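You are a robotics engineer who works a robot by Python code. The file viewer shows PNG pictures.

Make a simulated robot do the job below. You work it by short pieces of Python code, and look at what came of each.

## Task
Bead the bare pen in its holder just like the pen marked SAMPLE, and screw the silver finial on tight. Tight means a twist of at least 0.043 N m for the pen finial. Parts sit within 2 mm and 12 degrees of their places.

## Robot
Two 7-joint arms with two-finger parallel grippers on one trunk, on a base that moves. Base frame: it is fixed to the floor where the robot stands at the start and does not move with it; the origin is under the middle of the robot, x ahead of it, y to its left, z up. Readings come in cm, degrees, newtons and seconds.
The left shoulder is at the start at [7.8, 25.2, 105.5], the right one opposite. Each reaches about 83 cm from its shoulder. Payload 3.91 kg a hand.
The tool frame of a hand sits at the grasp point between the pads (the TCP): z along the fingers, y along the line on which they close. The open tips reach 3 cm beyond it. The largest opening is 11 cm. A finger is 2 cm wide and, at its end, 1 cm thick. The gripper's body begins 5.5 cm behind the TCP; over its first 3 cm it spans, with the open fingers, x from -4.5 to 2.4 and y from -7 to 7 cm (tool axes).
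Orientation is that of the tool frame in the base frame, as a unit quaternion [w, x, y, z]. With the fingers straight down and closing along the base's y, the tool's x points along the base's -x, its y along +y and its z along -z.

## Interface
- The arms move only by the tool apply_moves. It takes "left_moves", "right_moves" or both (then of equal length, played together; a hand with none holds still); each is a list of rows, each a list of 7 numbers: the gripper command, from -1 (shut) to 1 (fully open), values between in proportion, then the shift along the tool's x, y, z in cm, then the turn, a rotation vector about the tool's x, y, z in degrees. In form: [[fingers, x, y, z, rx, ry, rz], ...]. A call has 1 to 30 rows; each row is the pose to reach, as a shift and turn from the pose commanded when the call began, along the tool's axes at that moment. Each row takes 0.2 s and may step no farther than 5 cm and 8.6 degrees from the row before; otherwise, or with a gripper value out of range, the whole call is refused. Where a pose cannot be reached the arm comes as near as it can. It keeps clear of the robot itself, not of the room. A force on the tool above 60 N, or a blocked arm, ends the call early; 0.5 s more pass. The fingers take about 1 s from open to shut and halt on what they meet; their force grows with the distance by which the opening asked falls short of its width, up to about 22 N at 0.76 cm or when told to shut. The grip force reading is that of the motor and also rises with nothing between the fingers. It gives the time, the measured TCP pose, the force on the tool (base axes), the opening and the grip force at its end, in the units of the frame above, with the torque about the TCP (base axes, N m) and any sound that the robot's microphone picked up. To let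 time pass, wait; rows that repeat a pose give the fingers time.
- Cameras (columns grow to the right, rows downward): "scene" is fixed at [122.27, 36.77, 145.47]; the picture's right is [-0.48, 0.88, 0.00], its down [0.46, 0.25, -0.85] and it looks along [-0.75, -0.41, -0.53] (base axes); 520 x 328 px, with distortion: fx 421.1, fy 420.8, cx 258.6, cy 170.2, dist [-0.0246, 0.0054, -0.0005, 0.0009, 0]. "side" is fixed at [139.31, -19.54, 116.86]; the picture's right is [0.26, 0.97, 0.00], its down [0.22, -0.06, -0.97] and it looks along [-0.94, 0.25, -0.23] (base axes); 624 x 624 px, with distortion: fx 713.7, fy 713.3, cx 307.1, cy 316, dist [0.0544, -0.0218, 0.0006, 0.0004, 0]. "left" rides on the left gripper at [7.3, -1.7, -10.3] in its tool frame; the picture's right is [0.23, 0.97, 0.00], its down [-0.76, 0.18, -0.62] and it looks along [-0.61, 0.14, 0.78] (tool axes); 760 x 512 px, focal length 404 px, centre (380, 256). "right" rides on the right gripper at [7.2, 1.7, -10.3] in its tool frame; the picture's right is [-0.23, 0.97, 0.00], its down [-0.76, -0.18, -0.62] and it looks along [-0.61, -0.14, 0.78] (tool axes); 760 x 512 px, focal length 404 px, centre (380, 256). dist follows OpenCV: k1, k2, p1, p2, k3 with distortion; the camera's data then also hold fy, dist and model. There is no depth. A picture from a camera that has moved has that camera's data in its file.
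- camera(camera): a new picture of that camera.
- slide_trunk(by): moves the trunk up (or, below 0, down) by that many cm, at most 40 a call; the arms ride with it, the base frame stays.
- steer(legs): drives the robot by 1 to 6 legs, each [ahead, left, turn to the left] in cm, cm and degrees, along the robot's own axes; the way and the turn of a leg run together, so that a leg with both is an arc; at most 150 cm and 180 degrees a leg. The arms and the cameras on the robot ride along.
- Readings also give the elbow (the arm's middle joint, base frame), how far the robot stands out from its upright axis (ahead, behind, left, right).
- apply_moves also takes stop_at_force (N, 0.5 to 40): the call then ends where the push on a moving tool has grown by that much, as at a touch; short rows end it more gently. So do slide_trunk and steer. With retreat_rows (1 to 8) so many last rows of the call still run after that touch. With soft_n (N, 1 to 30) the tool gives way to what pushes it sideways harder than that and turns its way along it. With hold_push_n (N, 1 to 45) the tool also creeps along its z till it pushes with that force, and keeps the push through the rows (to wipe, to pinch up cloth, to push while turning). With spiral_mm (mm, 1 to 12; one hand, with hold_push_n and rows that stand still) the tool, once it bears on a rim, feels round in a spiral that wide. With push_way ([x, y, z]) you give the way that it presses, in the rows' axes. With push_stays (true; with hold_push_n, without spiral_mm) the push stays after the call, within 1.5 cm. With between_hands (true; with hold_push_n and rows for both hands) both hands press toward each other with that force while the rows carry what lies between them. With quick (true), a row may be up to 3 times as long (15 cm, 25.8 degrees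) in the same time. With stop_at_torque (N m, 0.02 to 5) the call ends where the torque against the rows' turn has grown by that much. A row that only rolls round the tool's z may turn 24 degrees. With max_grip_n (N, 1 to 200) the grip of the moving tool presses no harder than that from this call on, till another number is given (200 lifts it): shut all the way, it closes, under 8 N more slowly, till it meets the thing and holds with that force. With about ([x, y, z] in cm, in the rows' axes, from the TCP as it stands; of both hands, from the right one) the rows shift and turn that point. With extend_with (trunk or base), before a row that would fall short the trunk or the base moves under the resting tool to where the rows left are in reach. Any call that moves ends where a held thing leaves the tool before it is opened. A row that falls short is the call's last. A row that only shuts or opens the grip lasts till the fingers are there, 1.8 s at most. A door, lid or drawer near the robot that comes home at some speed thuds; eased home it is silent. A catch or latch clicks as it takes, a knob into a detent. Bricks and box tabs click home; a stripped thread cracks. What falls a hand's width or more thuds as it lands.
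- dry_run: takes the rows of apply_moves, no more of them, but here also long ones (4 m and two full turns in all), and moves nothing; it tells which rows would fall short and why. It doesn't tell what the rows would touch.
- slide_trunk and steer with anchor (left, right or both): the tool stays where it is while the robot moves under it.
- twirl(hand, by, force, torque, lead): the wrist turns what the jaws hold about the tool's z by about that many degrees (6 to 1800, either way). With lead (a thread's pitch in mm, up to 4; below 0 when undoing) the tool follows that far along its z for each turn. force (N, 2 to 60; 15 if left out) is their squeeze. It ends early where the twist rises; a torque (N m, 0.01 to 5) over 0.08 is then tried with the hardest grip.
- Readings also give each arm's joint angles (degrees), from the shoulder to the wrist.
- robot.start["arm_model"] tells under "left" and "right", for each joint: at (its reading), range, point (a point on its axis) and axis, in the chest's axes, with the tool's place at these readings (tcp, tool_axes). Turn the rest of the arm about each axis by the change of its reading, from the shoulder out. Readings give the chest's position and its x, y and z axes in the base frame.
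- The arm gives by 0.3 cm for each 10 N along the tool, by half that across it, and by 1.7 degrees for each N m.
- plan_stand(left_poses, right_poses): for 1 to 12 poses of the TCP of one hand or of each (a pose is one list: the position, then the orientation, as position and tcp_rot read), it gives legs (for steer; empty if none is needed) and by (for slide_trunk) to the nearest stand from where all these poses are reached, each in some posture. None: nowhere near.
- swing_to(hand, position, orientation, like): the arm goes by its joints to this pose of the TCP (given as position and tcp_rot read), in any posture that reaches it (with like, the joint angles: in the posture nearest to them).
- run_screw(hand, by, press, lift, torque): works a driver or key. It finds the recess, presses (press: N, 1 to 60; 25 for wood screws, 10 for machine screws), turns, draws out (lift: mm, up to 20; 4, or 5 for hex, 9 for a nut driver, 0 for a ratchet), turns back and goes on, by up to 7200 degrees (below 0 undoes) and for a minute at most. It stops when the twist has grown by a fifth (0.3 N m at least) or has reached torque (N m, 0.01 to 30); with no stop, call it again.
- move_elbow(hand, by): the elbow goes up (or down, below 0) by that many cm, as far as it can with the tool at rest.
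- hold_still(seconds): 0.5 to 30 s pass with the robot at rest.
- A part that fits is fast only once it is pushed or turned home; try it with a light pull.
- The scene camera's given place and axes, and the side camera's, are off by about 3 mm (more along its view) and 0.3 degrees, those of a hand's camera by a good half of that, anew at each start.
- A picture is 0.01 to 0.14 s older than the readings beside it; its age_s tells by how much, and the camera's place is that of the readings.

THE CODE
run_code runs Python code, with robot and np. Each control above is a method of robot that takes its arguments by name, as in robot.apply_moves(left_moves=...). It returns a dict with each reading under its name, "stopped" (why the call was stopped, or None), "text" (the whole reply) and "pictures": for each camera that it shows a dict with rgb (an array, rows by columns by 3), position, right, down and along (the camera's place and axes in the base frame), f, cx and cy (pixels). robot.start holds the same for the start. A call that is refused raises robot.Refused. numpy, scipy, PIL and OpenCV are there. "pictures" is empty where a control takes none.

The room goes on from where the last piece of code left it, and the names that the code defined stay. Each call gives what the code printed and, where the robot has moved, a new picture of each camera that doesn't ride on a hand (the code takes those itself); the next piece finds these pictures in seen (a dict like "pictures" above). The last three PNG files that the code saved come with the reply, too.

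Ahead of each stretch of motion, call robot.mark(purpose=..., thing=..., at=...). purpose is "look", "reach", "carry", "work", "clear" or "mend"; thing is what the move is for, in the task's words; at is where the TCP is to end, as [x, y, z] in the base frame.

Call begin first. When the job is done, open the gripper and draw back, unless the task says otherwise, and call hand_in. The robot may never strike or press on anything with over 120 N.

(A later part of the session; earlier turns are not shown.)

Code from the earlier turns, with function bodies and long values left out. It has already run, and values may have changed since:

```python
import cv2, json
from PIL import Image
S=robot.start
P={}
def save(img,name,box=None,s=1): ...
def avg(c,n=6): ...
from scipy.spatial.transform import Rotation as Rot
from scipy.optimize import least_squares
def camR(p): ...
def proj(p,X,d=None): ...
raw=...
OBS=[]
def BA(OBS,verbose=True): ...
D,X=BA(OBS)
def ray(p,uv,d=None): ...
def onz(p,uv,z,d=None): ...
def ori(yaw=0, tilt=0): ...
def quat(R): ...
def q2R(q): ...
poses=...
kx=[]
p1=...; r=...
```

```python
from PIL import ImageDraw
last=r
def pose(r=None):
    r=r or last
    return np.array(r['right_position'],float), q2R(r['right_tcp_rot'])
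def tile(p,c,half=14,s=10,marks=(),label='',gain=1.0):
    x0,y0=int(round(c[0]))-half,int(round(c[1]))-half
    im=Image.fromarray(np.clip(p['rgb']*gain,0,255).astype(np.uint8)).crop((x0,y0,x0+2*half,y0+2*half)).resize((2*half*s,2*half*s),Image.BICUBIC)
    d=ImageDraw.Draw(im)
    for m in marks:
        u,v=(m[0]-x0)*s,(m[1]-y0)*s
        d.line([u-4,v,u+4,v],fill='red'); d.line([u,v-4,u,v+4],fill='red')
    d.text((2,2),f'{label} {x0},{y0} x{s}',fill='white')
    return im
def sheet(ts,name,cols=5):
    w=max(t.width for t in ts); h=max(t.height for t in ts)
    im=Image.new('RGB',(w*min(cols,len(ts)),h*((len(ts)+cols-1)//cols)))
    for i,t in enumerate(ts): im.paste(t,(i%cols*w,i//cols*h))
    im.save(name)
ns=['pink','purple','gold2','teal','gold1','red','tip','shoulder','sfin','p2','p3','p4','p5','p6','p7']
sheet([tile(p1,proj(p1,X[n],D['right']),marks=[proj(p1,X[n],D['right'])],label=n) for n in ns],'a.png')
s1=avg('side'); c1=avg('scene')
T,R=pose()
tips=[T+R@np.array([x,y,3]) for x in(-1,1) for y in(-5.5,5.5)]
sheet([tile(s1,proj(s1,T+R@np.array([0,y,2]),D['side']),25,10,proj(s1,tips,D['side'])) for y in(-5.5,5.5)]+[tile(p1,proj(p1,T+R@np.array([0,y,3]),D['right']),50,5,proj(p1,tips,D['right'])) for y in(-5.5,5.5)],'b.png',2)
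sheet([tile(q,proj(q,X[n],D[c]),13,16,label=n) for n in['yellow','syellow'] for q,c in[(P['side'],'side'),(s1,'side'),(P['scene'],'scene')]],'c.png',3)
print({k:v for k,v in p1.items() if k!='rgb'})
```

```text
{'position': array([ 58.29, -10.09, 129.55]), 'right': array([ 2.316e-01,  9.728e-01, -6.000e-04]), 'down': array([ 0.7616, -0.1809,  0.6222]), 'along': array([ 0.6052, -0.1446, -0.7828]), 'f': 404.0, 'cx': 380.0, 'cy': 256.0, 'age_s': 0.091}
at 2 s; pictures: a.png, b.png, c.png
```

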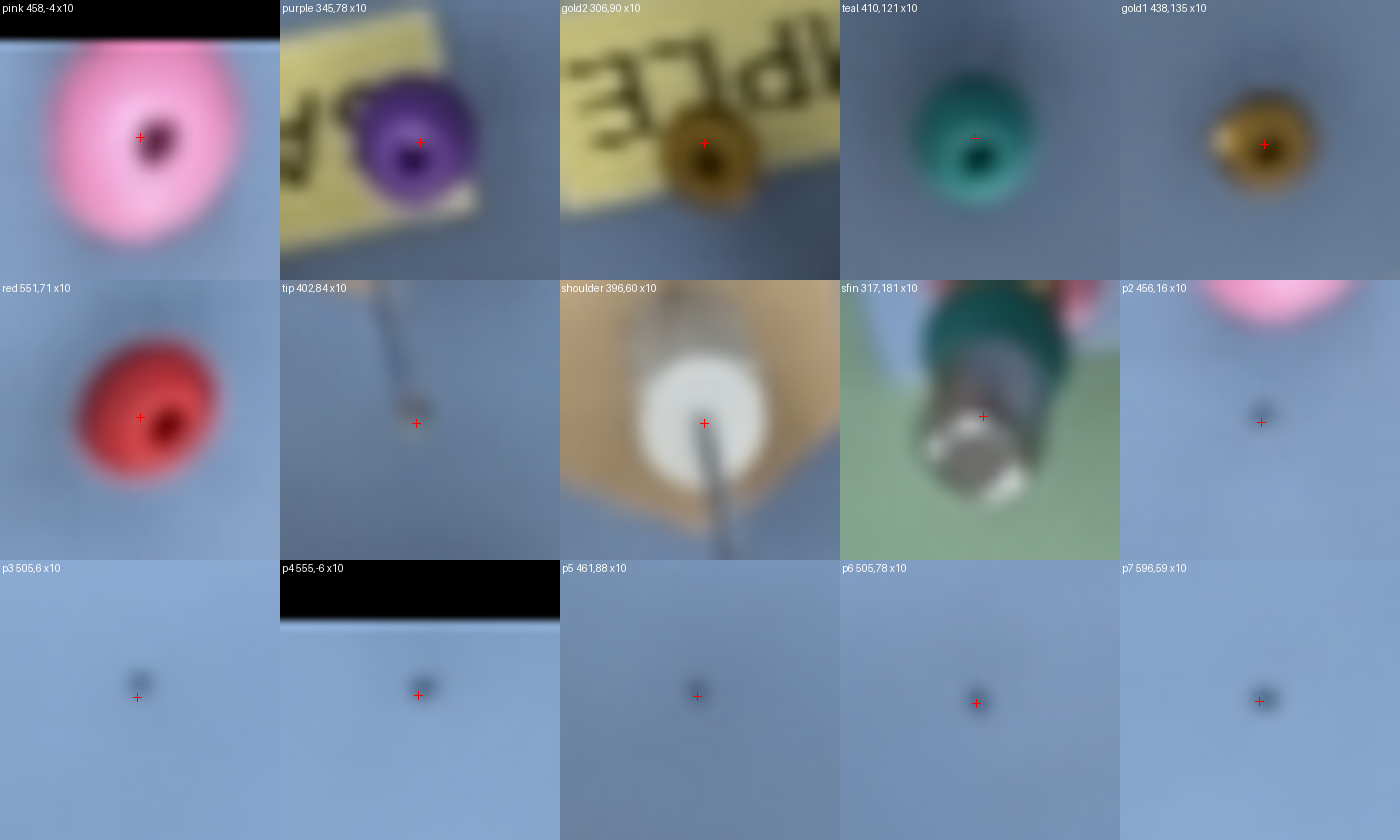

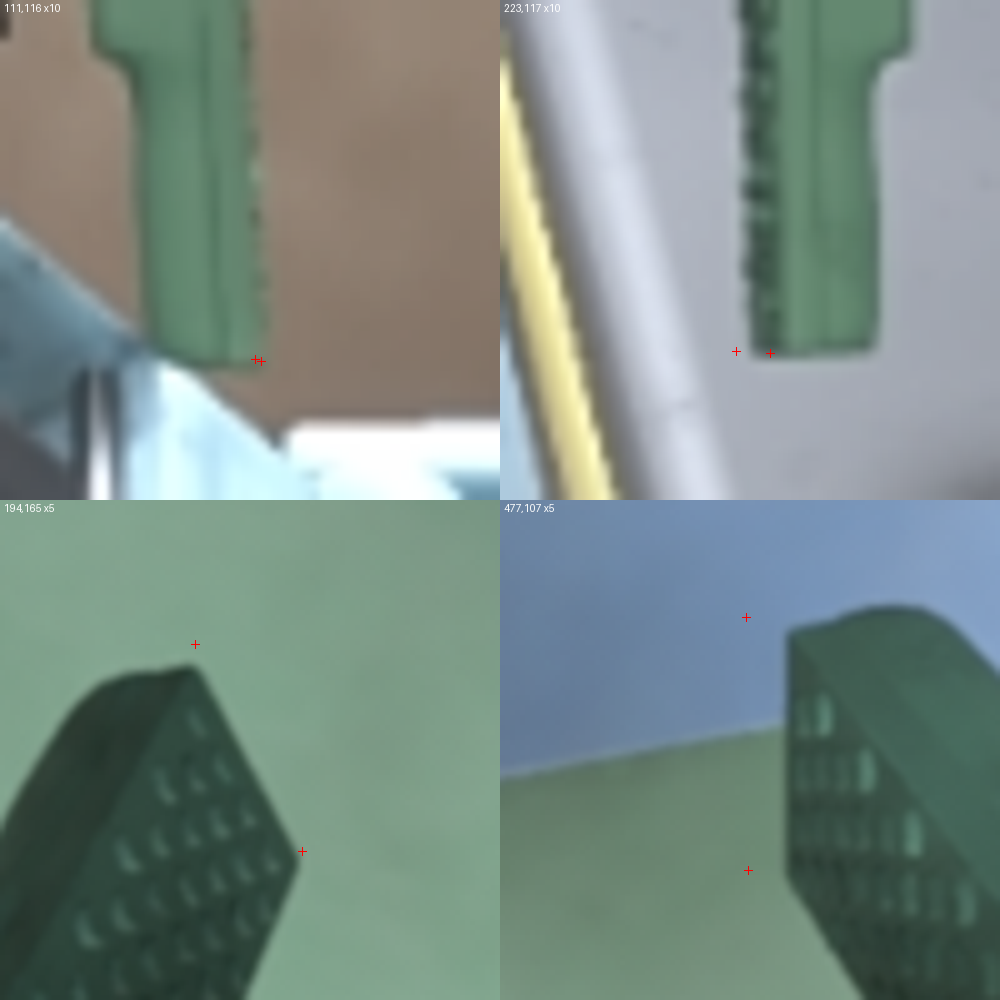

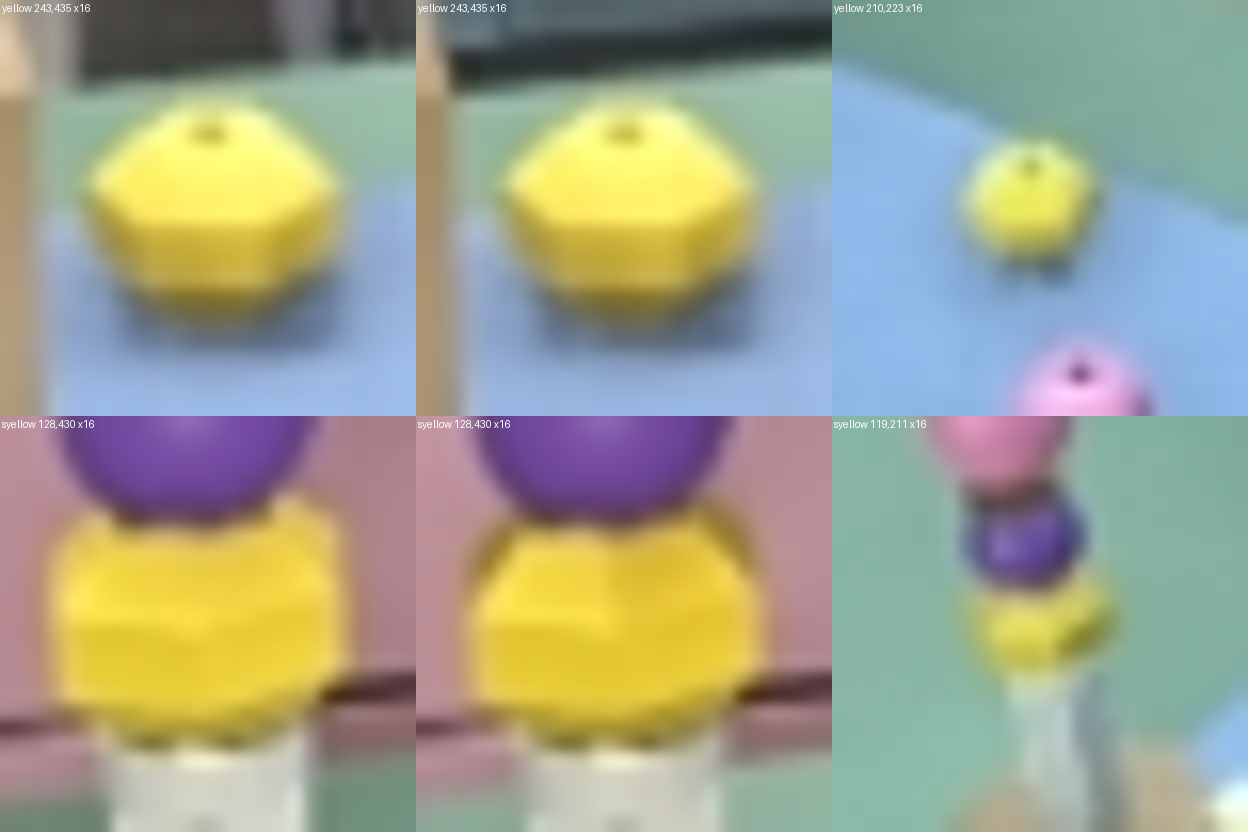

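```python
r=robot.camera(camera='right'); print(r['text']); print([k for k in r])
from scipy.spatial.transform import Slerp
from scipy.interpolate import PchipInterpolator
def gw(w): return float(np.clip(w/11*2-1,-1,1))
def mkrows(T0,R0,pts,g,vmax=3.0,wmax=6.5,nmin=2,hold=0):
    # smooth path through pts [(pos,R),...], eased at both ends
    Ps=np.array([T0]+[p for p,_ in pts],float); Rs=Rot.from_matrix([R0]+[q for _,q in pts])
    seg=[max(np.linalg.norm(Ps[i+1]-Ps[i])/vmax,np.degrees((Rs[i].inv()*Rs[i+1]).magnitude())/wmax,1e-3) for i in range(len(pts))]
    s=np.r_[0,np.cumsum(seg)]; n=max(nmin,int(np.ceil(s[-1]*1.35)))
    n=min(n,30-hold)
    u=np.arange(1,n+1)/n; u=0.35*u+0.65*(3*u*u-2*u**3); u=np.clip(u*s[-1],0,s[-1])
    pp=PchipInterpolator(s,Ps)(u); rr=Slerp(s,Rs)(u)
    rows=[[g]+[float(v) for v in R0.T@(pp[i]-T0)]+[float(v) for v in np.degrees(Rot.from_matrix(R0.T@rr[i].as_matrix()).as_rotvec())] for i in range(n)]
    return rows+[rows[-1]]*hold
T,R=pose()
pts=[(np.array([62.6,-6.2,104.]),ori(13)),(np.array([62.28,-5.51,90.]),ori(18))]
rows=mkrows(T,R,pts,gw(3.2)); print(len(rows))
print(robot.dry_run(right_moves=rows)['text'])
```

```text
taken
['stopped', 'text', 'taken', 'pictures']
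14
every row is in reach
at 2 s; pictures: scene, side
```

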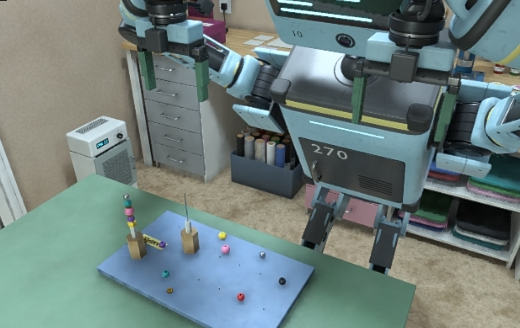

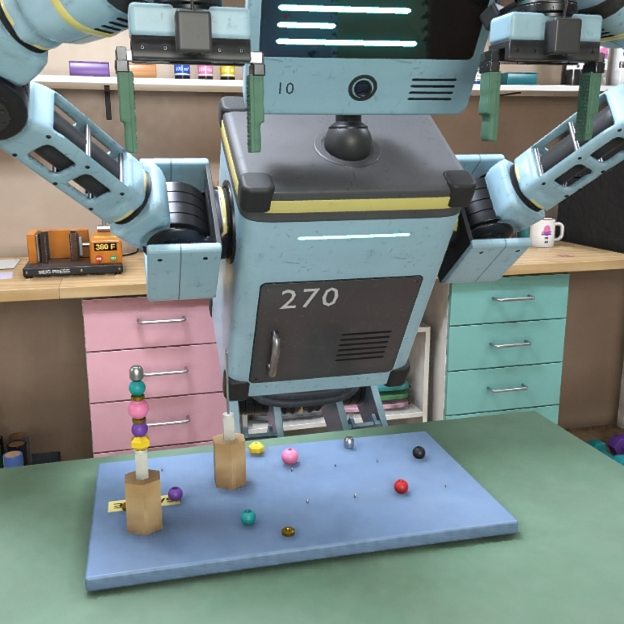

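```python
V={'start':dict(right=P['right'],side=P['side'],scene=P['scene'],r=S),'drive':dict(right=p1,side=s1,scene=c1,r=last)}
CMD=[T.copy(),R.copy()]
def brief(r):
    T,R=pose(r); z=R[:,2]
    print('t',r['time_s'],'pos',T,'yaw %.2f'%np.degrees(np.arctan2(-R[0,1],R[1,1])),'z',z.round(4),'F',r['right_contact_force'],'M',r['right_torque'],'w',r['right_gripper_width'],'gf',r['right_gripper_force'],'stop',r['stopped'])
    print('   q',r['right_joint angles'],'chest',r['chest position'],'cmd',CMD[0].round(2))
    for l in r['text'].split('\n'):
        if not l.startswith(('left_','right_','time_s','trunk tr','robot x','stands','chest')): print('   >',l)
def go(pts,g,vmax=3.0,wmax=5.5,nmin=2,hold=0,**kw):
    global last
    rows=mkrows(CMD[0],CMD[1],pts,g,vmax,wmax,nmin,hold)
    last=robot.apply_moves(right_moves=rows,**kw)
    if last['stopped'] or 'hold_push_n' in kw: CMD[0],CMD[1]=pose(last)
    else: CMD[0],CMD[1]=np.array(pts[-1][0],float),pts[-1][1].copy()
    brief(last); return last
def snap(name):
    V[name]=dict(right=avg('right'),side=avg('side'),scene=avg('scene'),r=last); return V[name]
robot.mark(purpose='reach',thing='yellow bead',at=[62.28,-5.51,84.8])
go([(np.array([62.6,-6.2,104.]),ori(13)),(np.array([62.28,-5.51,88.]),ori(18))],gw(3.2),hold=1)
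v=snap('yhover'); save(v['right']['rgb'],'a.png',None,2)
print(last['pictures'].keys())
```

```text
t 5.7 pos [62.31 -5.45 88.31] yaw 17.83 z [-2.e-03 -3.e-04 -1.e+00] F [0.2, -0.8, -0.3] M [0.01, 0.01, -0.01] w 3.16 gf 0.1 stop None
   q [136.4, 49.1, -102.2, 129.8, 95.9, -83.0, 61.2] chest [28.77, 13.82, 106.63] cmd [62.28 -5.51 88.  ]
   > right joints allow a turn about the tool's z of: [110.0, -230.0]
dict_keys([])
at 6 s; pictures: scene, side, a.png
```

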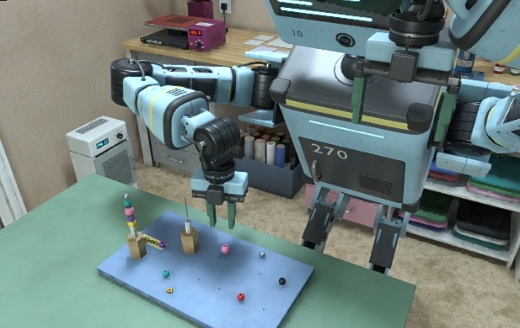

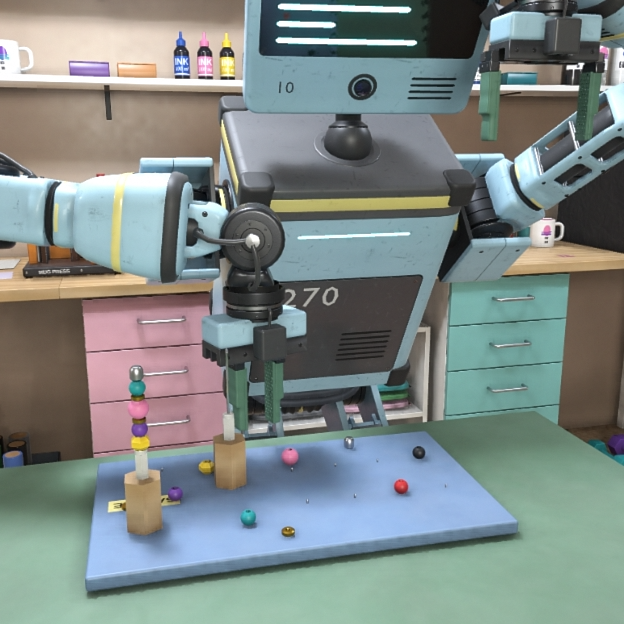

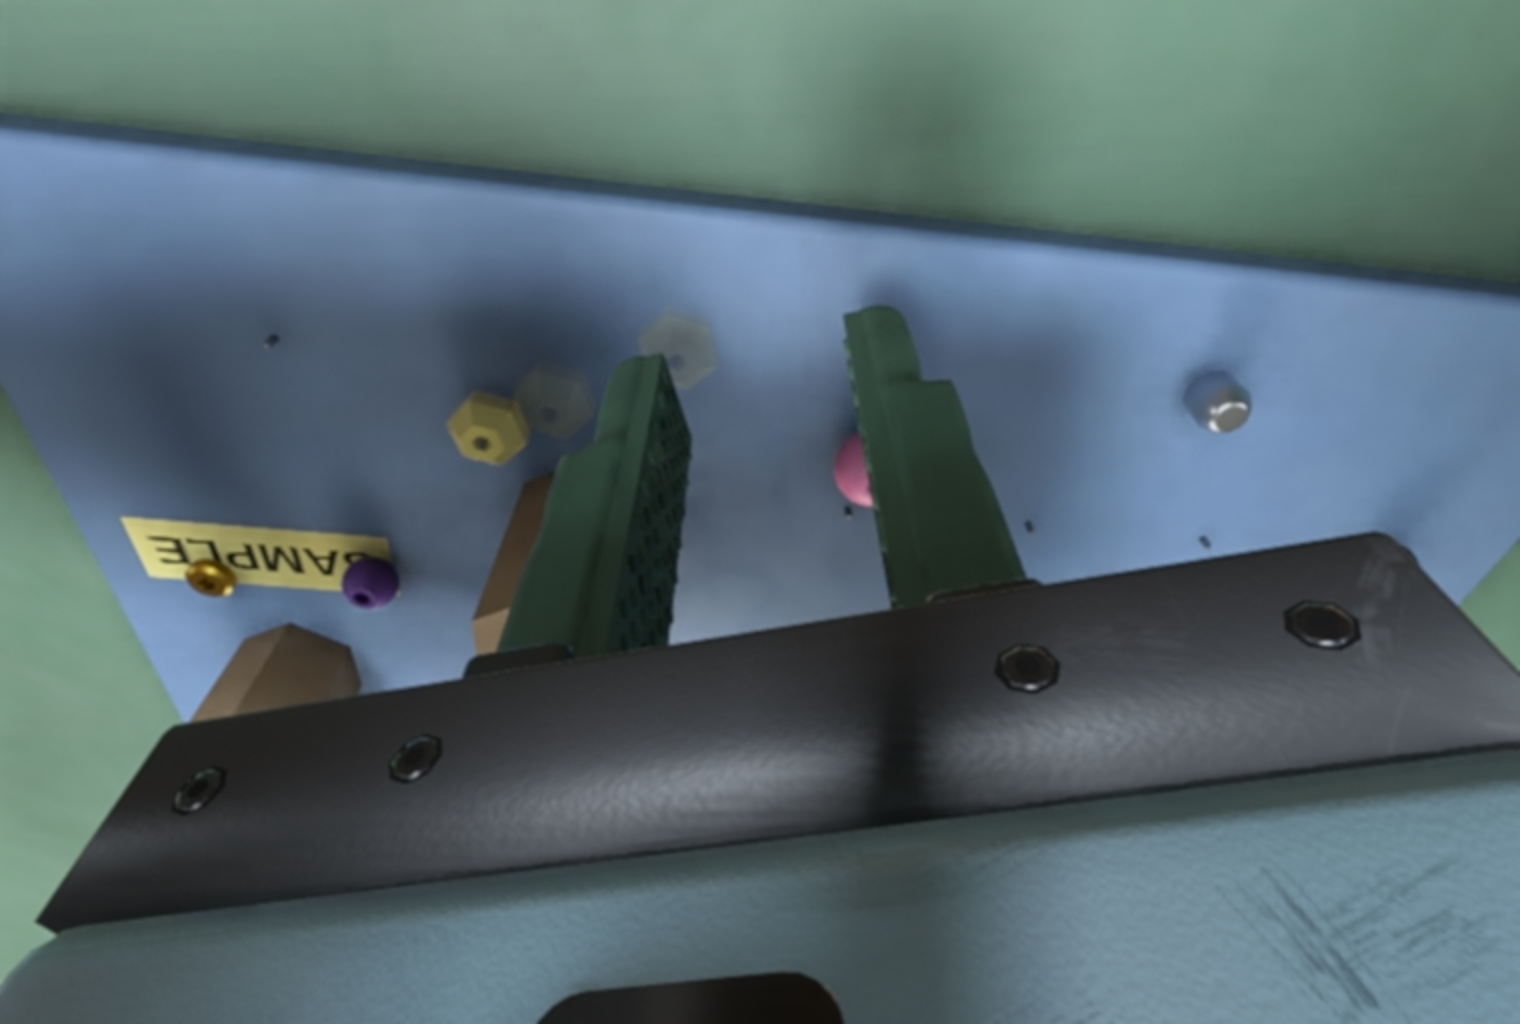

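```python
v=snap('yhover2'); save(v['right']['rgb'],'a.png',None,2)
save(v['side']['rgb'],'b.png',(80,290,400,560),4)
save(v['scene']['rgb'],'c.png',(85,160,325,328),6)
print(v['right']['position'],V['yhover']['right']['position'])
```

```text
[54.91 -6.07 98.61] [54.91 -6.07 98.61]
at 6 s; pictures: a.png, b.png, c.png
```

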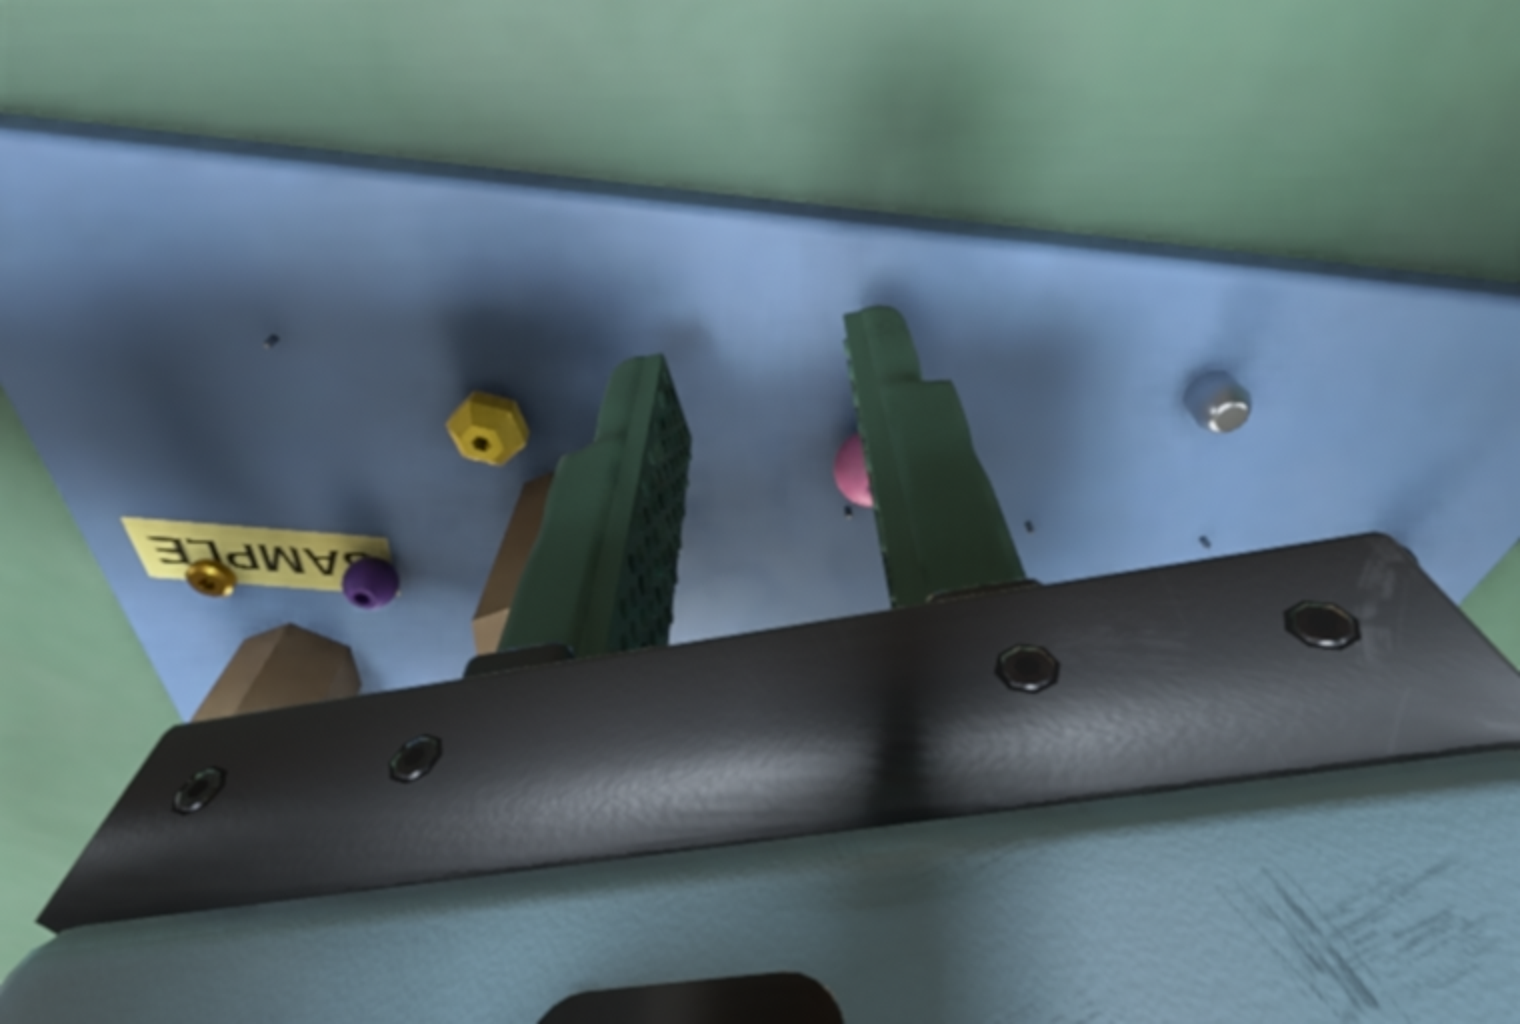

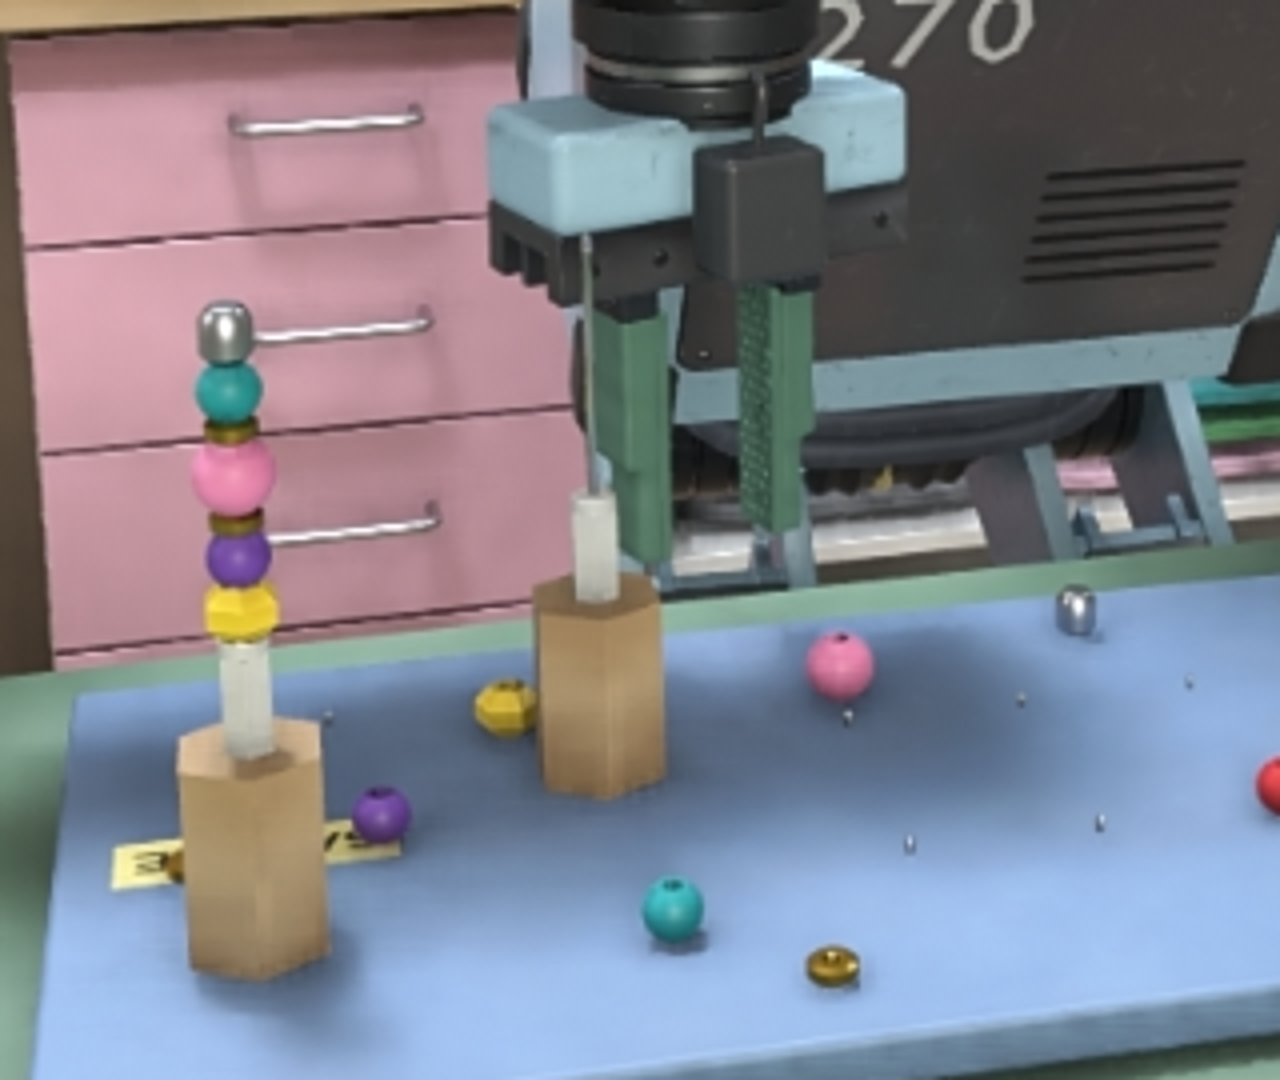

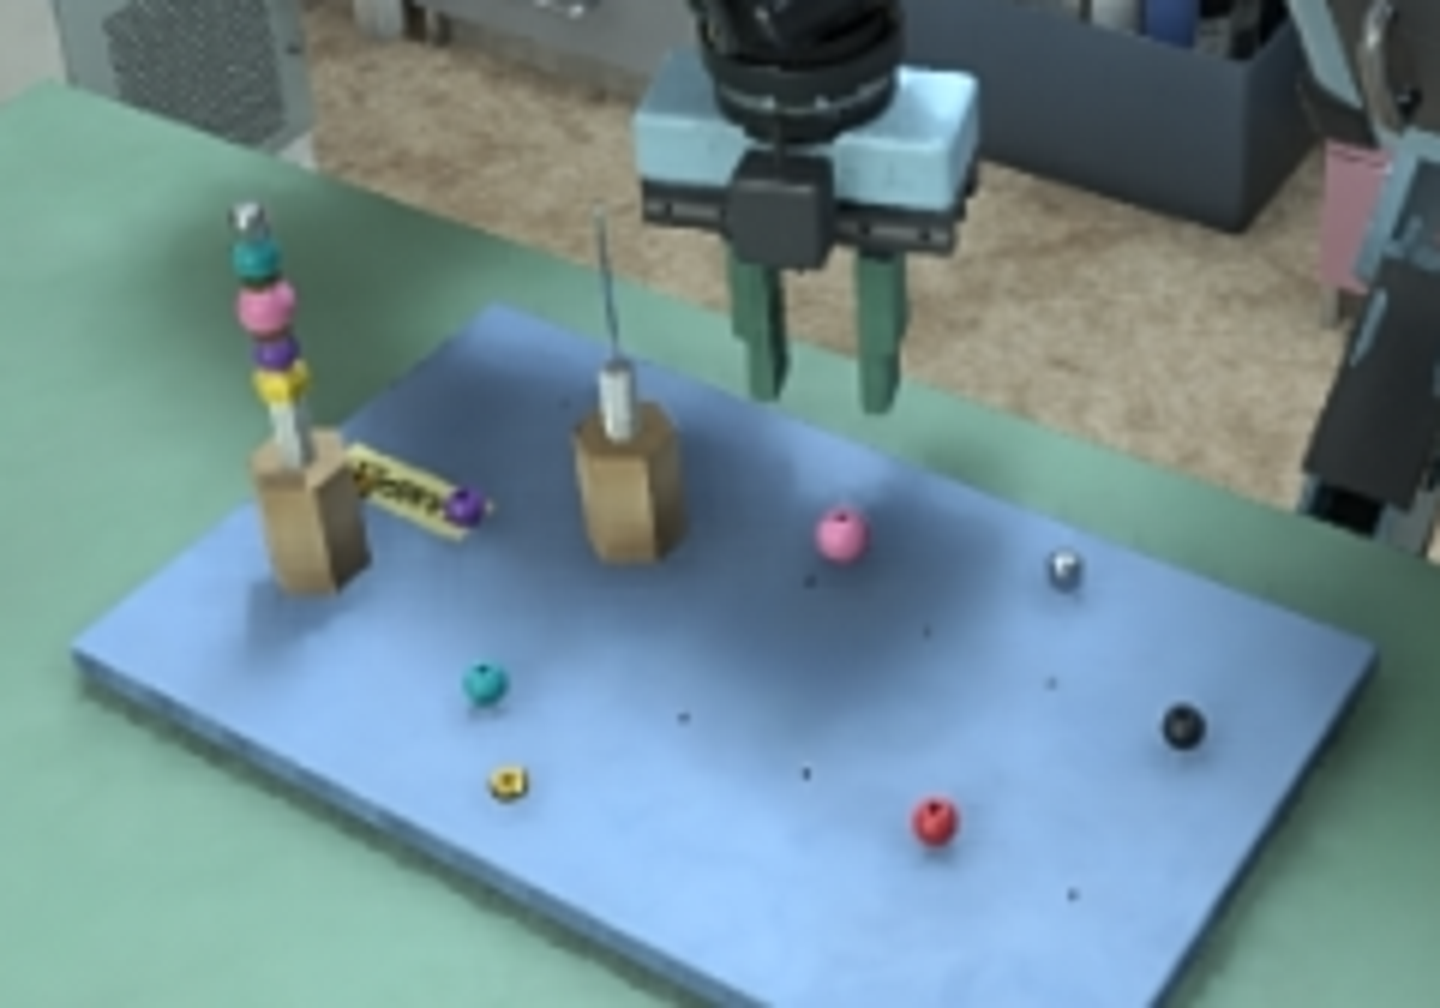

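```python
p2=v['right']; s2=v['side']
print(onz(p2,(244,214),82.27,D['right']),onz(s2,(206.6,467),82.27,D['side']))
ns=['purple','gold2','finial','p1','p2','p3','p4']
sheet([tile(p2,proj(p2,X[n],D['right']),20,8,marks=[proj(p2,X[n],D['right'])],label=n,gain=1.4) for n in ns]+[tile(p2,c,20,8,gain=1.6) for c in [(331,177),(345,220),(422,158),(428,195)]],'a.png',4)
sheet([tile(p2,(244,214),28,12,gain=1.6),tile(s2,(206.6,467),14,24,gain=1.2)],'b.png')
sheet([tile(p2,c,25,7,gain=2) for c in [(99,395),(207,379),(513,334),(661,312)]],'c.png',4)
```

```text
[ 65.73856179 -11.66386384  82.27      ] [ 65.83880145 -11.73588887  82.27      ]
at 6 s; pictures: a.png, b.png, c.png
```

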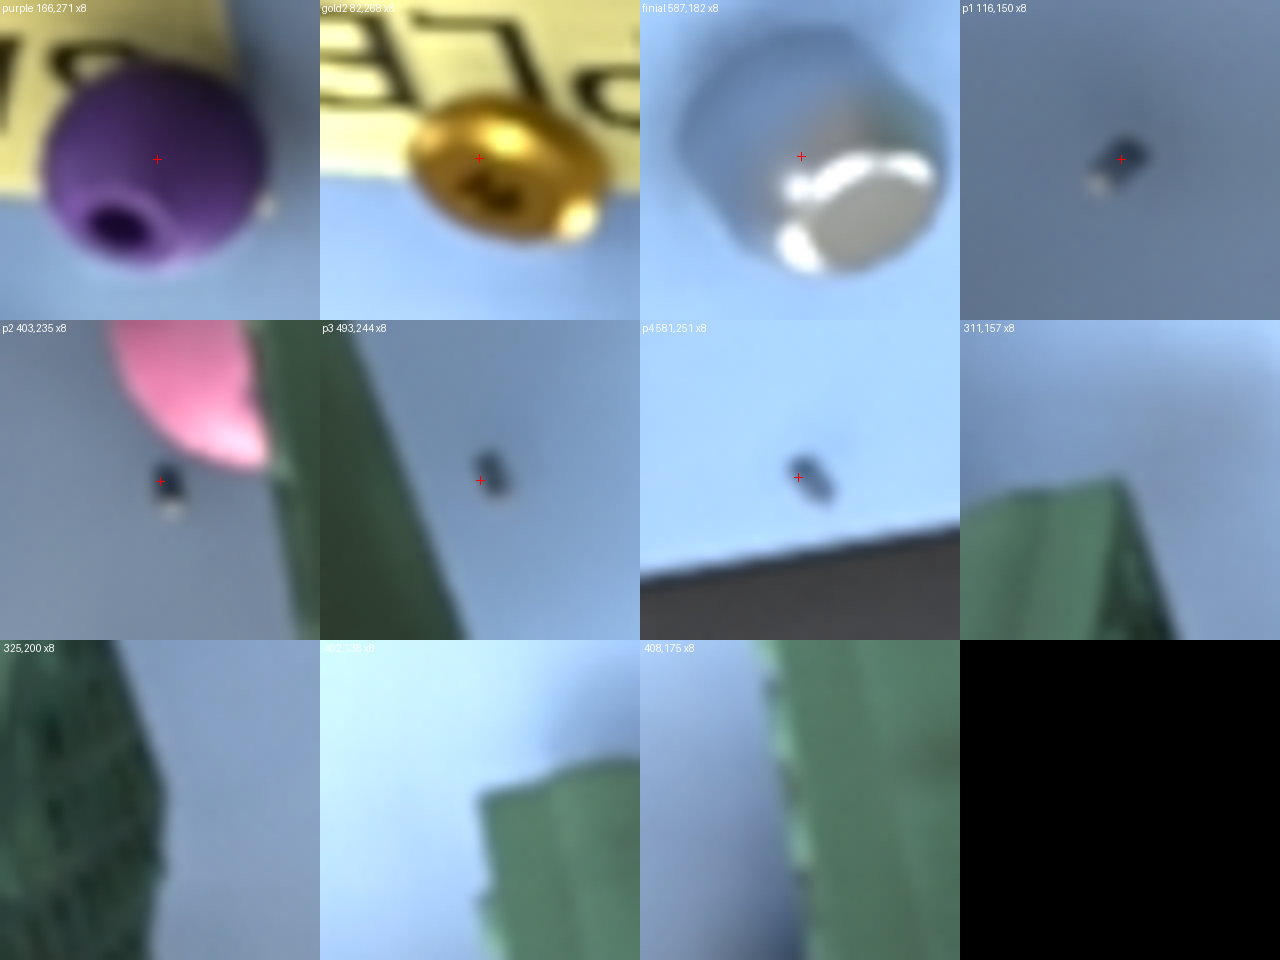

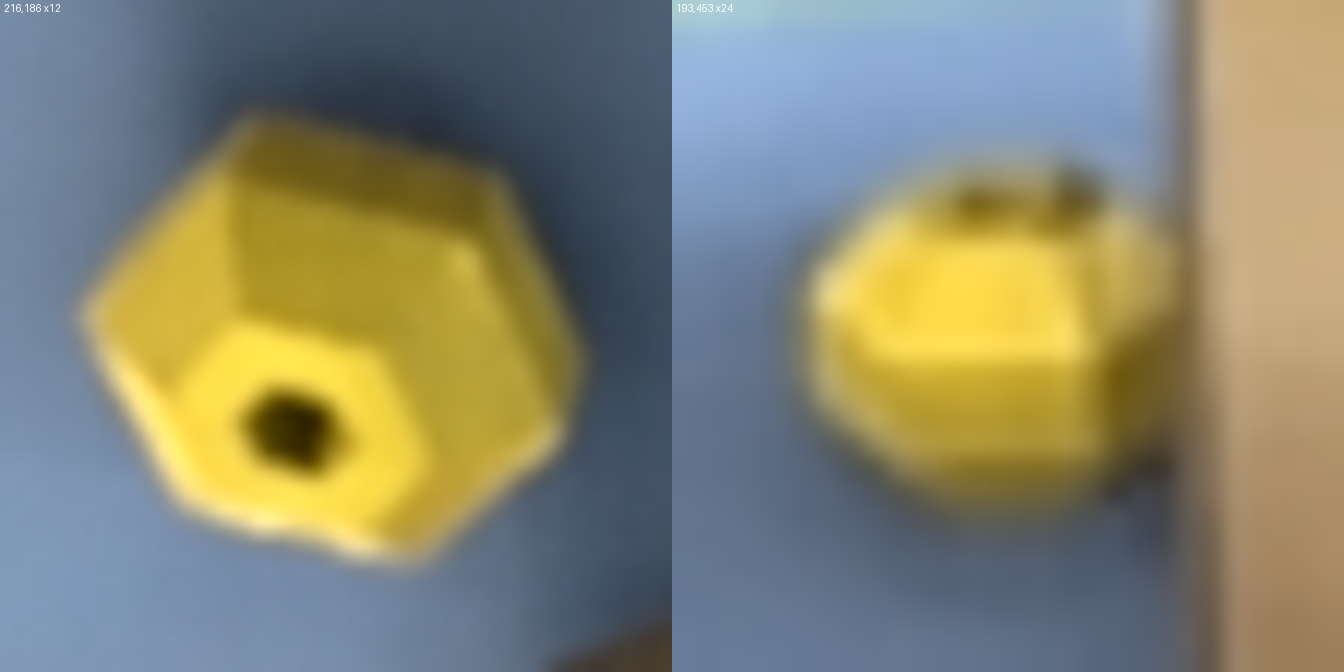

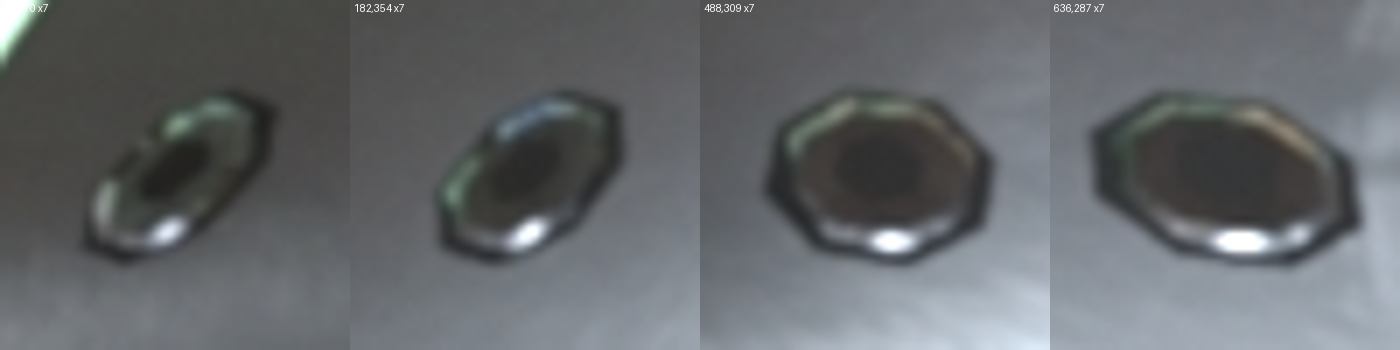

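```python
def add(view,cam,n,uv,sg=0.4): OBS.append((cam,V[view][cam],n,np.array(uv,float),sg))
OBS=[o for o in OBS if not(o[2]=='gold2' and o[0]=='left') and not o[2].startswith('c_')]+[(o[0],o[1],o[2],o[3],0.8) for o in OBS if o[2].startswith('c_')]
for n,uv in dict(purple=(345+13.6,78+13.9),gold2=(306+15.1,90+15.6),teal=(410+13.4,121+13.8),gold1=(438+14.3,135+14.0),red=(551+14.5,71+13.3),tip=(402+13.5,84+13.8),shoulder=(396+14.2,60+14.1),p2=(456+14.2,16+13.5),p3=(505+14,6+12.4),p4=(555+14.3,-6+12.9),p5=(461+13.7,88+13.2),p6=(505+13.8,78+14.0),p7=(596+14.5,59+13.9)).items(): add('drive','right',n,uv)
for n,uv in dict(purple=(166+156/8,271+163/8),gold2=(82+189/8,268+168/8),finial=(587+172/8,182+152/8),p1=(116+158/8,150+165/8),p2=(403+169/8,235+168/8),p3=(493+172/8,244+158/8),p4=(581+171/8,251+160/8),yhole=(216+291/12,186+430/12)).items(): add('yhover2','right',n,uv,0.7)
add('yhover2','side','yhole',(193+316/24,453+203/24))
# finger corners: (view,cam,side y,side x,uv)
FO=[('drive','right',-1,1,(232.6,197.6)),('drive','right',-1,-1,(254,237.4)),('drive','right',1,1,(534.4,133.4)),('drive','right',1,-1,(534.4,182.6)),
('drive','side',-1,-1,(137.0,152.8)),('drive','side',1,1,(248.2,152.6)),('drive','side',1,-1,(251.4,153)),
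('yhover2','right',-1,1,(331.1,176.8)),('yhover2','right',-1,-1,(345.9,219.4)),('yhover2','right',1,1,(421.6,157.4))]
SCREW=[(-1,0,(74+175/7,370+170/7)),(-1,1,(182+177/7,354+169/7)),(1,1,(488+183/7,309+169/7)),(1,0,(636+178/7,287+168/7))]
for k in V:
    T,R=pose(V[k]['r']); q=V[k]['right']; print(k,(R.T@(q['position']-T)).round(3),np.degrees(Rot.from_matrix(R.T@camR(q)).as_rotvec()).round(2))
```

```text
start [  7.12   1.76 -10.35] [-27.4  -34.68  98.77]
drive [  7.137   1.67  -10.493] [-27.4  -34.41  98.83]
yhover [  7.255   1.679 -10.285] [-27.48 -34.47  98.7 ]
yhover2 [  7.255   1.679 -10.285] [-27.48 -34.47  98.7 ]
at 6 s; pictures: none, as the robot has not moved
```

```python
Nt=np.array([7.2,1.7,-10.33]); NR=Rot.from_rotvec(np.radians([-27.43,-34.52,98.77])).as_matrix()
def handcam(T,R):
    M=R@NR; return dict(position=T+R@Nt,right=M[:,0],down=M[:,1],along=M[:,2],f=404.,cx=380.,cy=256.)
def meanpose(vw):
    T,R=pose(vw['r']); q=vw['right']; R2=camR(q)@NR.T; T2=q['position']-R2@Nt
    return (T+T2)/2, Rot.from_matrix([R,R2]).mean().as_matrix()
def viewof(p):
    for k in V:
        if V[k]['right'] is p: return k
cams=['scene','side','left','right']
def BA2(verbose=True):
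    names=sorted({o[2] for o in OBS}); vs=sorted({viewof(o[1]) for o in OBS if o[0]=='right'}|{f[0] for f in FO})
    mp={k:meanpose(V[k]) for k in vs}
    groups={}
    for c,p,n,uv,sg in OBS: groups.setdefault((c,viewof(p) if c=='right' else None),[]).append((names.index(n),uv,sg))
    groups={k:(np.array([a for a,_,_ in g]),np.array([b for _,b,_ in g]),np.array([c for _,_,c in g])[:,None]) for k,g in groups.items()}
    nv=len(vs)
    def unpack(x):
        Dd={c:x[6*i:6*i+6] for i,c in enumerate(cams)}; F=x[24:32]; E=x[32:32+6*nv].reshape(-1,6); XX=x[32+6*nv:].reshape(-1,3)
        PS={k:(mp[k][0]+E[i,:3],Rot.from_rotvec(np.radians(E[i,3:])).as_matrix()@mp[k][1]) for i,k in enumerate(vs)}
        return Dd,F,E,XX,PS
    def res(x):
        Dd,F,E,XX,PS=unpack(x); r=[]
        for (c,k),(ii,uv,sg) in groups.items():
            p=handcam(*PS[k]) if c=='right' else P[c]
            r.append(((proj(p,XX[ii],Dd[c])-uv)/sg).ravel())
        for k,c,sy,sx,uv in FO:
            T,R=PS[k]; w=V[k]['r']['right_gripper_width']
            pt=T+R@np.array([sx*(1+F[0])+F[3],sy*(w/2+F[1]),3+F[2]])
            r.append((proj(handcam(T,R) if c=='right' else P[c],pt,Dd[c])-uv)/0.5)
        hc=handcam(np.zeros(3),np.eye(3))
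        for sy,j,uv in SCREW: r.append((proj(hc,np.array([2.4+F[4],sy*([4.1,2.2][j]+F[5+j]),-6.5+F[7]]),Dd['right'])-uv)/1.0)
        r.append(F/np.array([.1,.2,.1,.03,.1,1,1,1]))
        for i,c in enumerate(cams): r.append(Dd[c]/((1 if i<2 else .6)*np.array([.2,.2,.35,.2,.2,.2])))
        r.append((E/np.array([.04,.04,.04,.08,.08,.08])).ravel())
        return np.concatenate(r)
    x0=np.r_[np.zeros(32+6*nv),np.concatenate([X.get(n,[66,-10,83.]) for n in names])]
    s=least_squares(res,x0); sd=np.sqrt(np.diag(np.linalg.inv(s.jac.T@s.jac)))
    Dd,F,E,XX,PS=unpack(s.x)
    if verbose:
        print('rms',np.sqrt(np.mean(s.fun**2)),'max',np.abs(s.fun).max()); print('F',F.round(3),sd[24:32].round(3)); print(vs,E.round(3))
        for i,c in enumerate(cams): print(c,Dd[c].round(3),sd[6*i:6*i+6].round(3))
        for i,n in enumerate(names): print(n,XX[i].round(2),sd[32+6*nv+3*i:][:3].round(2))
    return Dd,{n:XX[i] for i,n in enumerate(names)},F,PS
D,X,F,PS=BA2()
hc=handcam(*PS['yhover2'])
for z in (82.4,82.5):
  ring=np.array([onz(hc,(216+u/12,186+w/12),z,D['right']) for u,w in[(226,178),(472,238),(562,432),(420,565),(180,500),(80,315)]])
  c=ring.mean(0); print(c.round(2),np.linalg.norm(ring-c,axis=1).round(2),(np.degrees(np.arctan2(*(ring-c)[:,[1,0]].T))%60).round(1))
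```

```text
rms 0.4198122347277492 max 1.9628666646409936
F [-0.032  0.104  0.006  0.002 -0.051  0.518  0.336  0.086] [0.008 0.012 0.074 0.028 0.049 0.042 0.025 0.082]
['drive', 'start', 'yhover2'] [[ 0.01   0.015 -0.007  0.069 -0.023  0.005]
 [ 0.002  0.001  0.015 -0.022 -0.049  0.017]
 [-0.021 -0.001 -0.008  0.011  0.019  0.003]]
scene [-0.201  0.114 -0.056 -0.256 -0.132  0.099] [0.152 0.154 0.166 0.103 0.096 0.098]
side [-0.087  0.075  0.131 -0.04  -0.069  0.116] [0.118 0.137 0.137 0.101 0.086 0.072]
left [-0.058  0.063 -0.075 -0.046 -0.051 -0.062] [0.086 0.09  0.108 0.085 0.083 0.079]
right [-0.131 -0.068 -0.214 -0.098  0.172 -0.028] [0.02  0.053 0.068 0.076 0.068 0.052]
black [68.27 12.3  82.35] [0.06 0.05 0.1 ]
c_fr [ 82.76 -23.77  81.64] [0.15 0.12 0.18]
c_rl [60.97 16.31 81.53] [0.09 0.08 0.13]
c_rr [ 59.99 -23.27  81.56] [0.09 0.07 0.12]
finial [63.58  5.37 82.36] [0.06 0.05 0.1 ]
gold1 [80.63 -6.09 81.96] [0.07 0.05 0.09]
gold2 [ 71.75 -20.33  81.93] [0.07 0.05 0.11]
p1 [ 64.08 -16.54  81.86] [0.06 0.04 0.1 ]
p2 [67.91 -2.67 81.87] [0.06 0.04 0.1 ]
p3 [68.05  2.31 81.88] [0.06 0.05 0.1 ]
p4 [68.16  7.3  81.86] [0.06 0.05 0.1 ]
p5 [75.39 -2.85 81.88] [0.07 0.05 0.1 ]
p6 [75.51  2.14 81.88] [0.07 0.05 0.1 ]
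p7 [75.75 12.1  81.85] [0.07 0.05 0.1 ]
pink [65.97 -2.42 82.57] [0.07 0.05 0.1 ]
purple [ 71.16 -15.62  82.35] [0.06 0.04 0.09]
red [75.68  7.1  82.36] [0.07 0.05 0.1 ]
sfin [ 75.5  -18.85  96.79] [0.1  0.04 0.09]
shoulder [68.73 -9.67 89.52] [0.06 0.04 0.09]
spink [ 75.5  -18.85  93.35] [0.1  0.05 0.09]
spurple [ 75.5  -18.85  91.41] [0.1  0.05 0.1 ]
steal [ 75.5  -18.84  95.41] [0.1  0.04 0.09]
syellow [ 75.51 -18.82  90.09] [0.07 0.04 0.09]
teal [77.79 -9.31 82.33] [0.07 0.05 0.09]
tip [68.74 -9.68 96.48] [0.05 0.03 0.08]
yellow [62.28 -5.58 82.36] [0.12 0.05 0.11]
yhole [ 65.76 -11.79  82.97] [0.07 0.05 0.1 ]
[ 65.88 -11.81  82.4 ] [0.93 0.95 0.94 0.95 0.94 0.95] [16.7 16.5 17.7 16.8 15.2 17.7]
[ 65.81 -11.77  82.5 ] [0.92 0.95 0.94 0.95 0.93 0.94] [16.7 16.5 17.7 16.8 15.2 17.7]
at 6 s; pictures: none, as the robot has not moved
```

```python
ZB=81.65
ROD=np.array([68.735,-9.675]); SAM=np.array([75.5,-18.84])
stack_top=89.52
def obst():
    o=[]
    for c,isS in((ROD,0),(SAM,1)):
        for z in np.arange(81.7,97.6 if isS else 96.55,0.25):
            rad=1.85 if z<87.1 else (0.65 if z<89.5 else (0.97 if (isS or z<stack_top) else 0.12))
            for a in np.arange(0,6.28,0.5236): o.append([c[0]+rad*np.cos(a),c[1]+rad*np.sin(a),z,isS])
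    return np.array(o)
def boxes(w):
    return {'f+':([-1,w/2,-.2],[1,w/2+1.1,3]),'f-':([-1,-w/2-1.1,-.2],[1,-w/2,3]),'F+':([-1.1,w/2,-5.5],[1.1,w/2+1.6,-.2]),'F-':([-1.1,-w/2-1.6,-5.5],[1.1,-w/2,-.2]),
    'body':([-2.5,-5.2,-10],[2.5,5.2,-5.5]),'box':([-4.5,-1.6,-10],[-2.4,1.6,-5.5]),'wrist':([-3.6,-3.6,-23],[3.6,3.6,-10]),'cam':([2.4,-.5,-12.5],[9,3.9,-8.3])}
def clear1(T,R,w,O=None):
    O=obst() if O is None else O; q=(O[:,:3]-T)@R; out={}
    for n,(a,b) in boxes(w).items():
        d=np.linalg.norm(np.maximum(0,np.maximum(np.array(a)-q,q-np.array(b))),axis=1); out[n]=round(float(d.min()),2)
    return out
def clearance(pts,w,start=None):
    T0,R0=start or CMD; rows=mkrows(T0,R0,pts,0,0.3,1.0); O=obst(); best={}
    for i,row in enumerate(rows):
        T=T0+R0@np.array(row[1:4]); R=R0@Rot.from_rotvec(np.radians(row[4:])).as_matrix()
        for n,d in clear1(T,R,w,O).items():
            if n not in best or d<best[n][0]: best[n]=(d,i)
    return best
def tcp_for(pt,R,b): return np.array(pt,float)-R@np.array(b,float)
def inhand(h,tilt,xb,gap=0.15):
    t=np.radians(tilt); return np.array([xb,0,(np.sin(t)+3*np.cos(t)-(h-gap)-xb*np.sin(t))/np.cos(t)])
UP=np.array([0,0,1.])
CMD[0],CMD[1]=PS['yhover2'][0].copy(),PS['yhover2'][1].copy()
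Y=np.array([65.78,-11.78,82.33]); Ry=ori(16.8,19); by=inhand(Y[2]-ZB,19,0.3,0.17); print(by)
Ty=tcp_for(Y,Ry,by); print(Ty)
pts=[(np.array([62.6,-9.3,87.8]),ori(17,13)),(Ty-Ry[:,2]*1.8,Ry)]
print(clearance(pts,3.0),clear1(Ty,Ry,3.0))
print(robot.dry_run(right_moves=mkrows(*CMD,pts+[(Ty,Ry)],gw(3)))['text'])
```

```text
[0.3        0.         2.70164278]
[ 65.2095206  -11.95223789  84.98212388]
{'f+': (0.93, 29), 'f-': (1.91, 26), 'F+': (1.89, 29), 'F-': (2.7, 29), 'body': (2.4, 0), 'box': (2.04, 29), 'wrist': (3.07, 2), 'cam': (8.98, 0)} {'f+': 0.34, 'f-': 1.59, 'F+': 1.29, 'F-': 2.21, 'body': 3.22, 'box': 1.45, 'wrist': 3.77, 'cam': 8.77}
every row is in reach
at 6 s; pictures: scene, side
```

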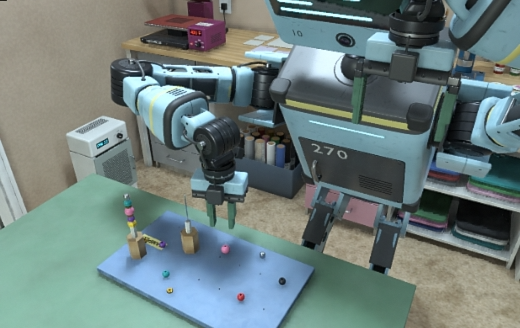

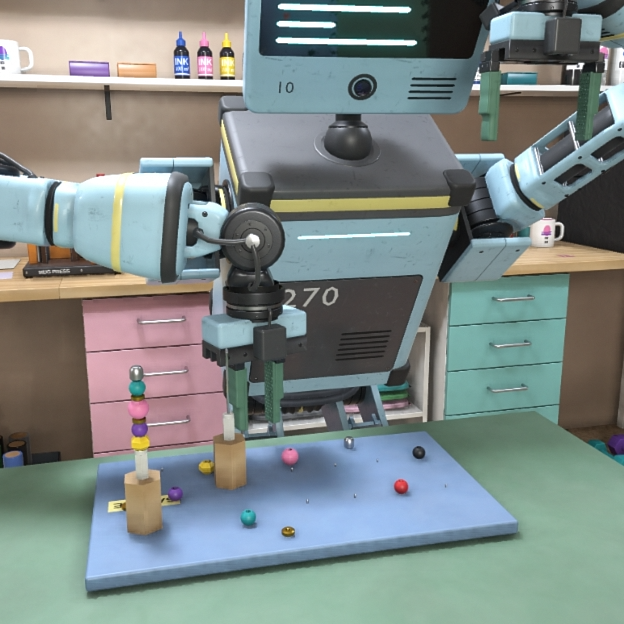

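```python
by=inhand(Y[2]-ZB,19,0.2,0.15); Ty=tcp_for(Y,Ry,by)
robot.mark(purpose='reach',thing='yellow bead',at=Ty.round(2).tolist())
go([(np.array([62.6,-9.3,87.8]),ori(17,13)),(Ty-Ry[:,2]*1.6,Ry)],gw(2.8),vmax=1.5,wmax=4,hold=1)
v=snap('ypre'); save(v['right']['rgb'],'a.png',None,2)
T,R=meanpose(v); print(T); hc=handcam(T,R)
hexpts=lambda c,z,a0=16.8:[[c[0]+.94*np.cos(np.radians(a0+60*i)),c[1]+.94*np.sin(np.radians(a0+60*i)),z] for i in range(6)]
sheet([tile(v['right'],proj(hc,Y,D['right']),45,10,proj(hc,hexpts(Y,82.55)+[X['yhole']],D['right']),gain=1.5)],'b.png')
```

```text
t 7.9 pos [ 64.51 -12.1   86.3 ] yaw 17.26 z [ 0.3142  0.0976 -0.9443] F [-0.1, 0.0, -0.2] M [0.0, 0.0, 0.0] w 2.74 gf 0.0 stop None
   q [132.5, 68.4, -104.0, 138.4, 73.0, -72.7, 55.5] chest [28.75, 13.8, 106.63] cmd [ 64.62 -12.13  86.47]
   > right joints allow a turn about the tool's z of: [110.0, -230.0]
[ 64.53145768 -12.13267031  86.33433035]
at 8 s; pictures: scene, side, a.png, b.png
```

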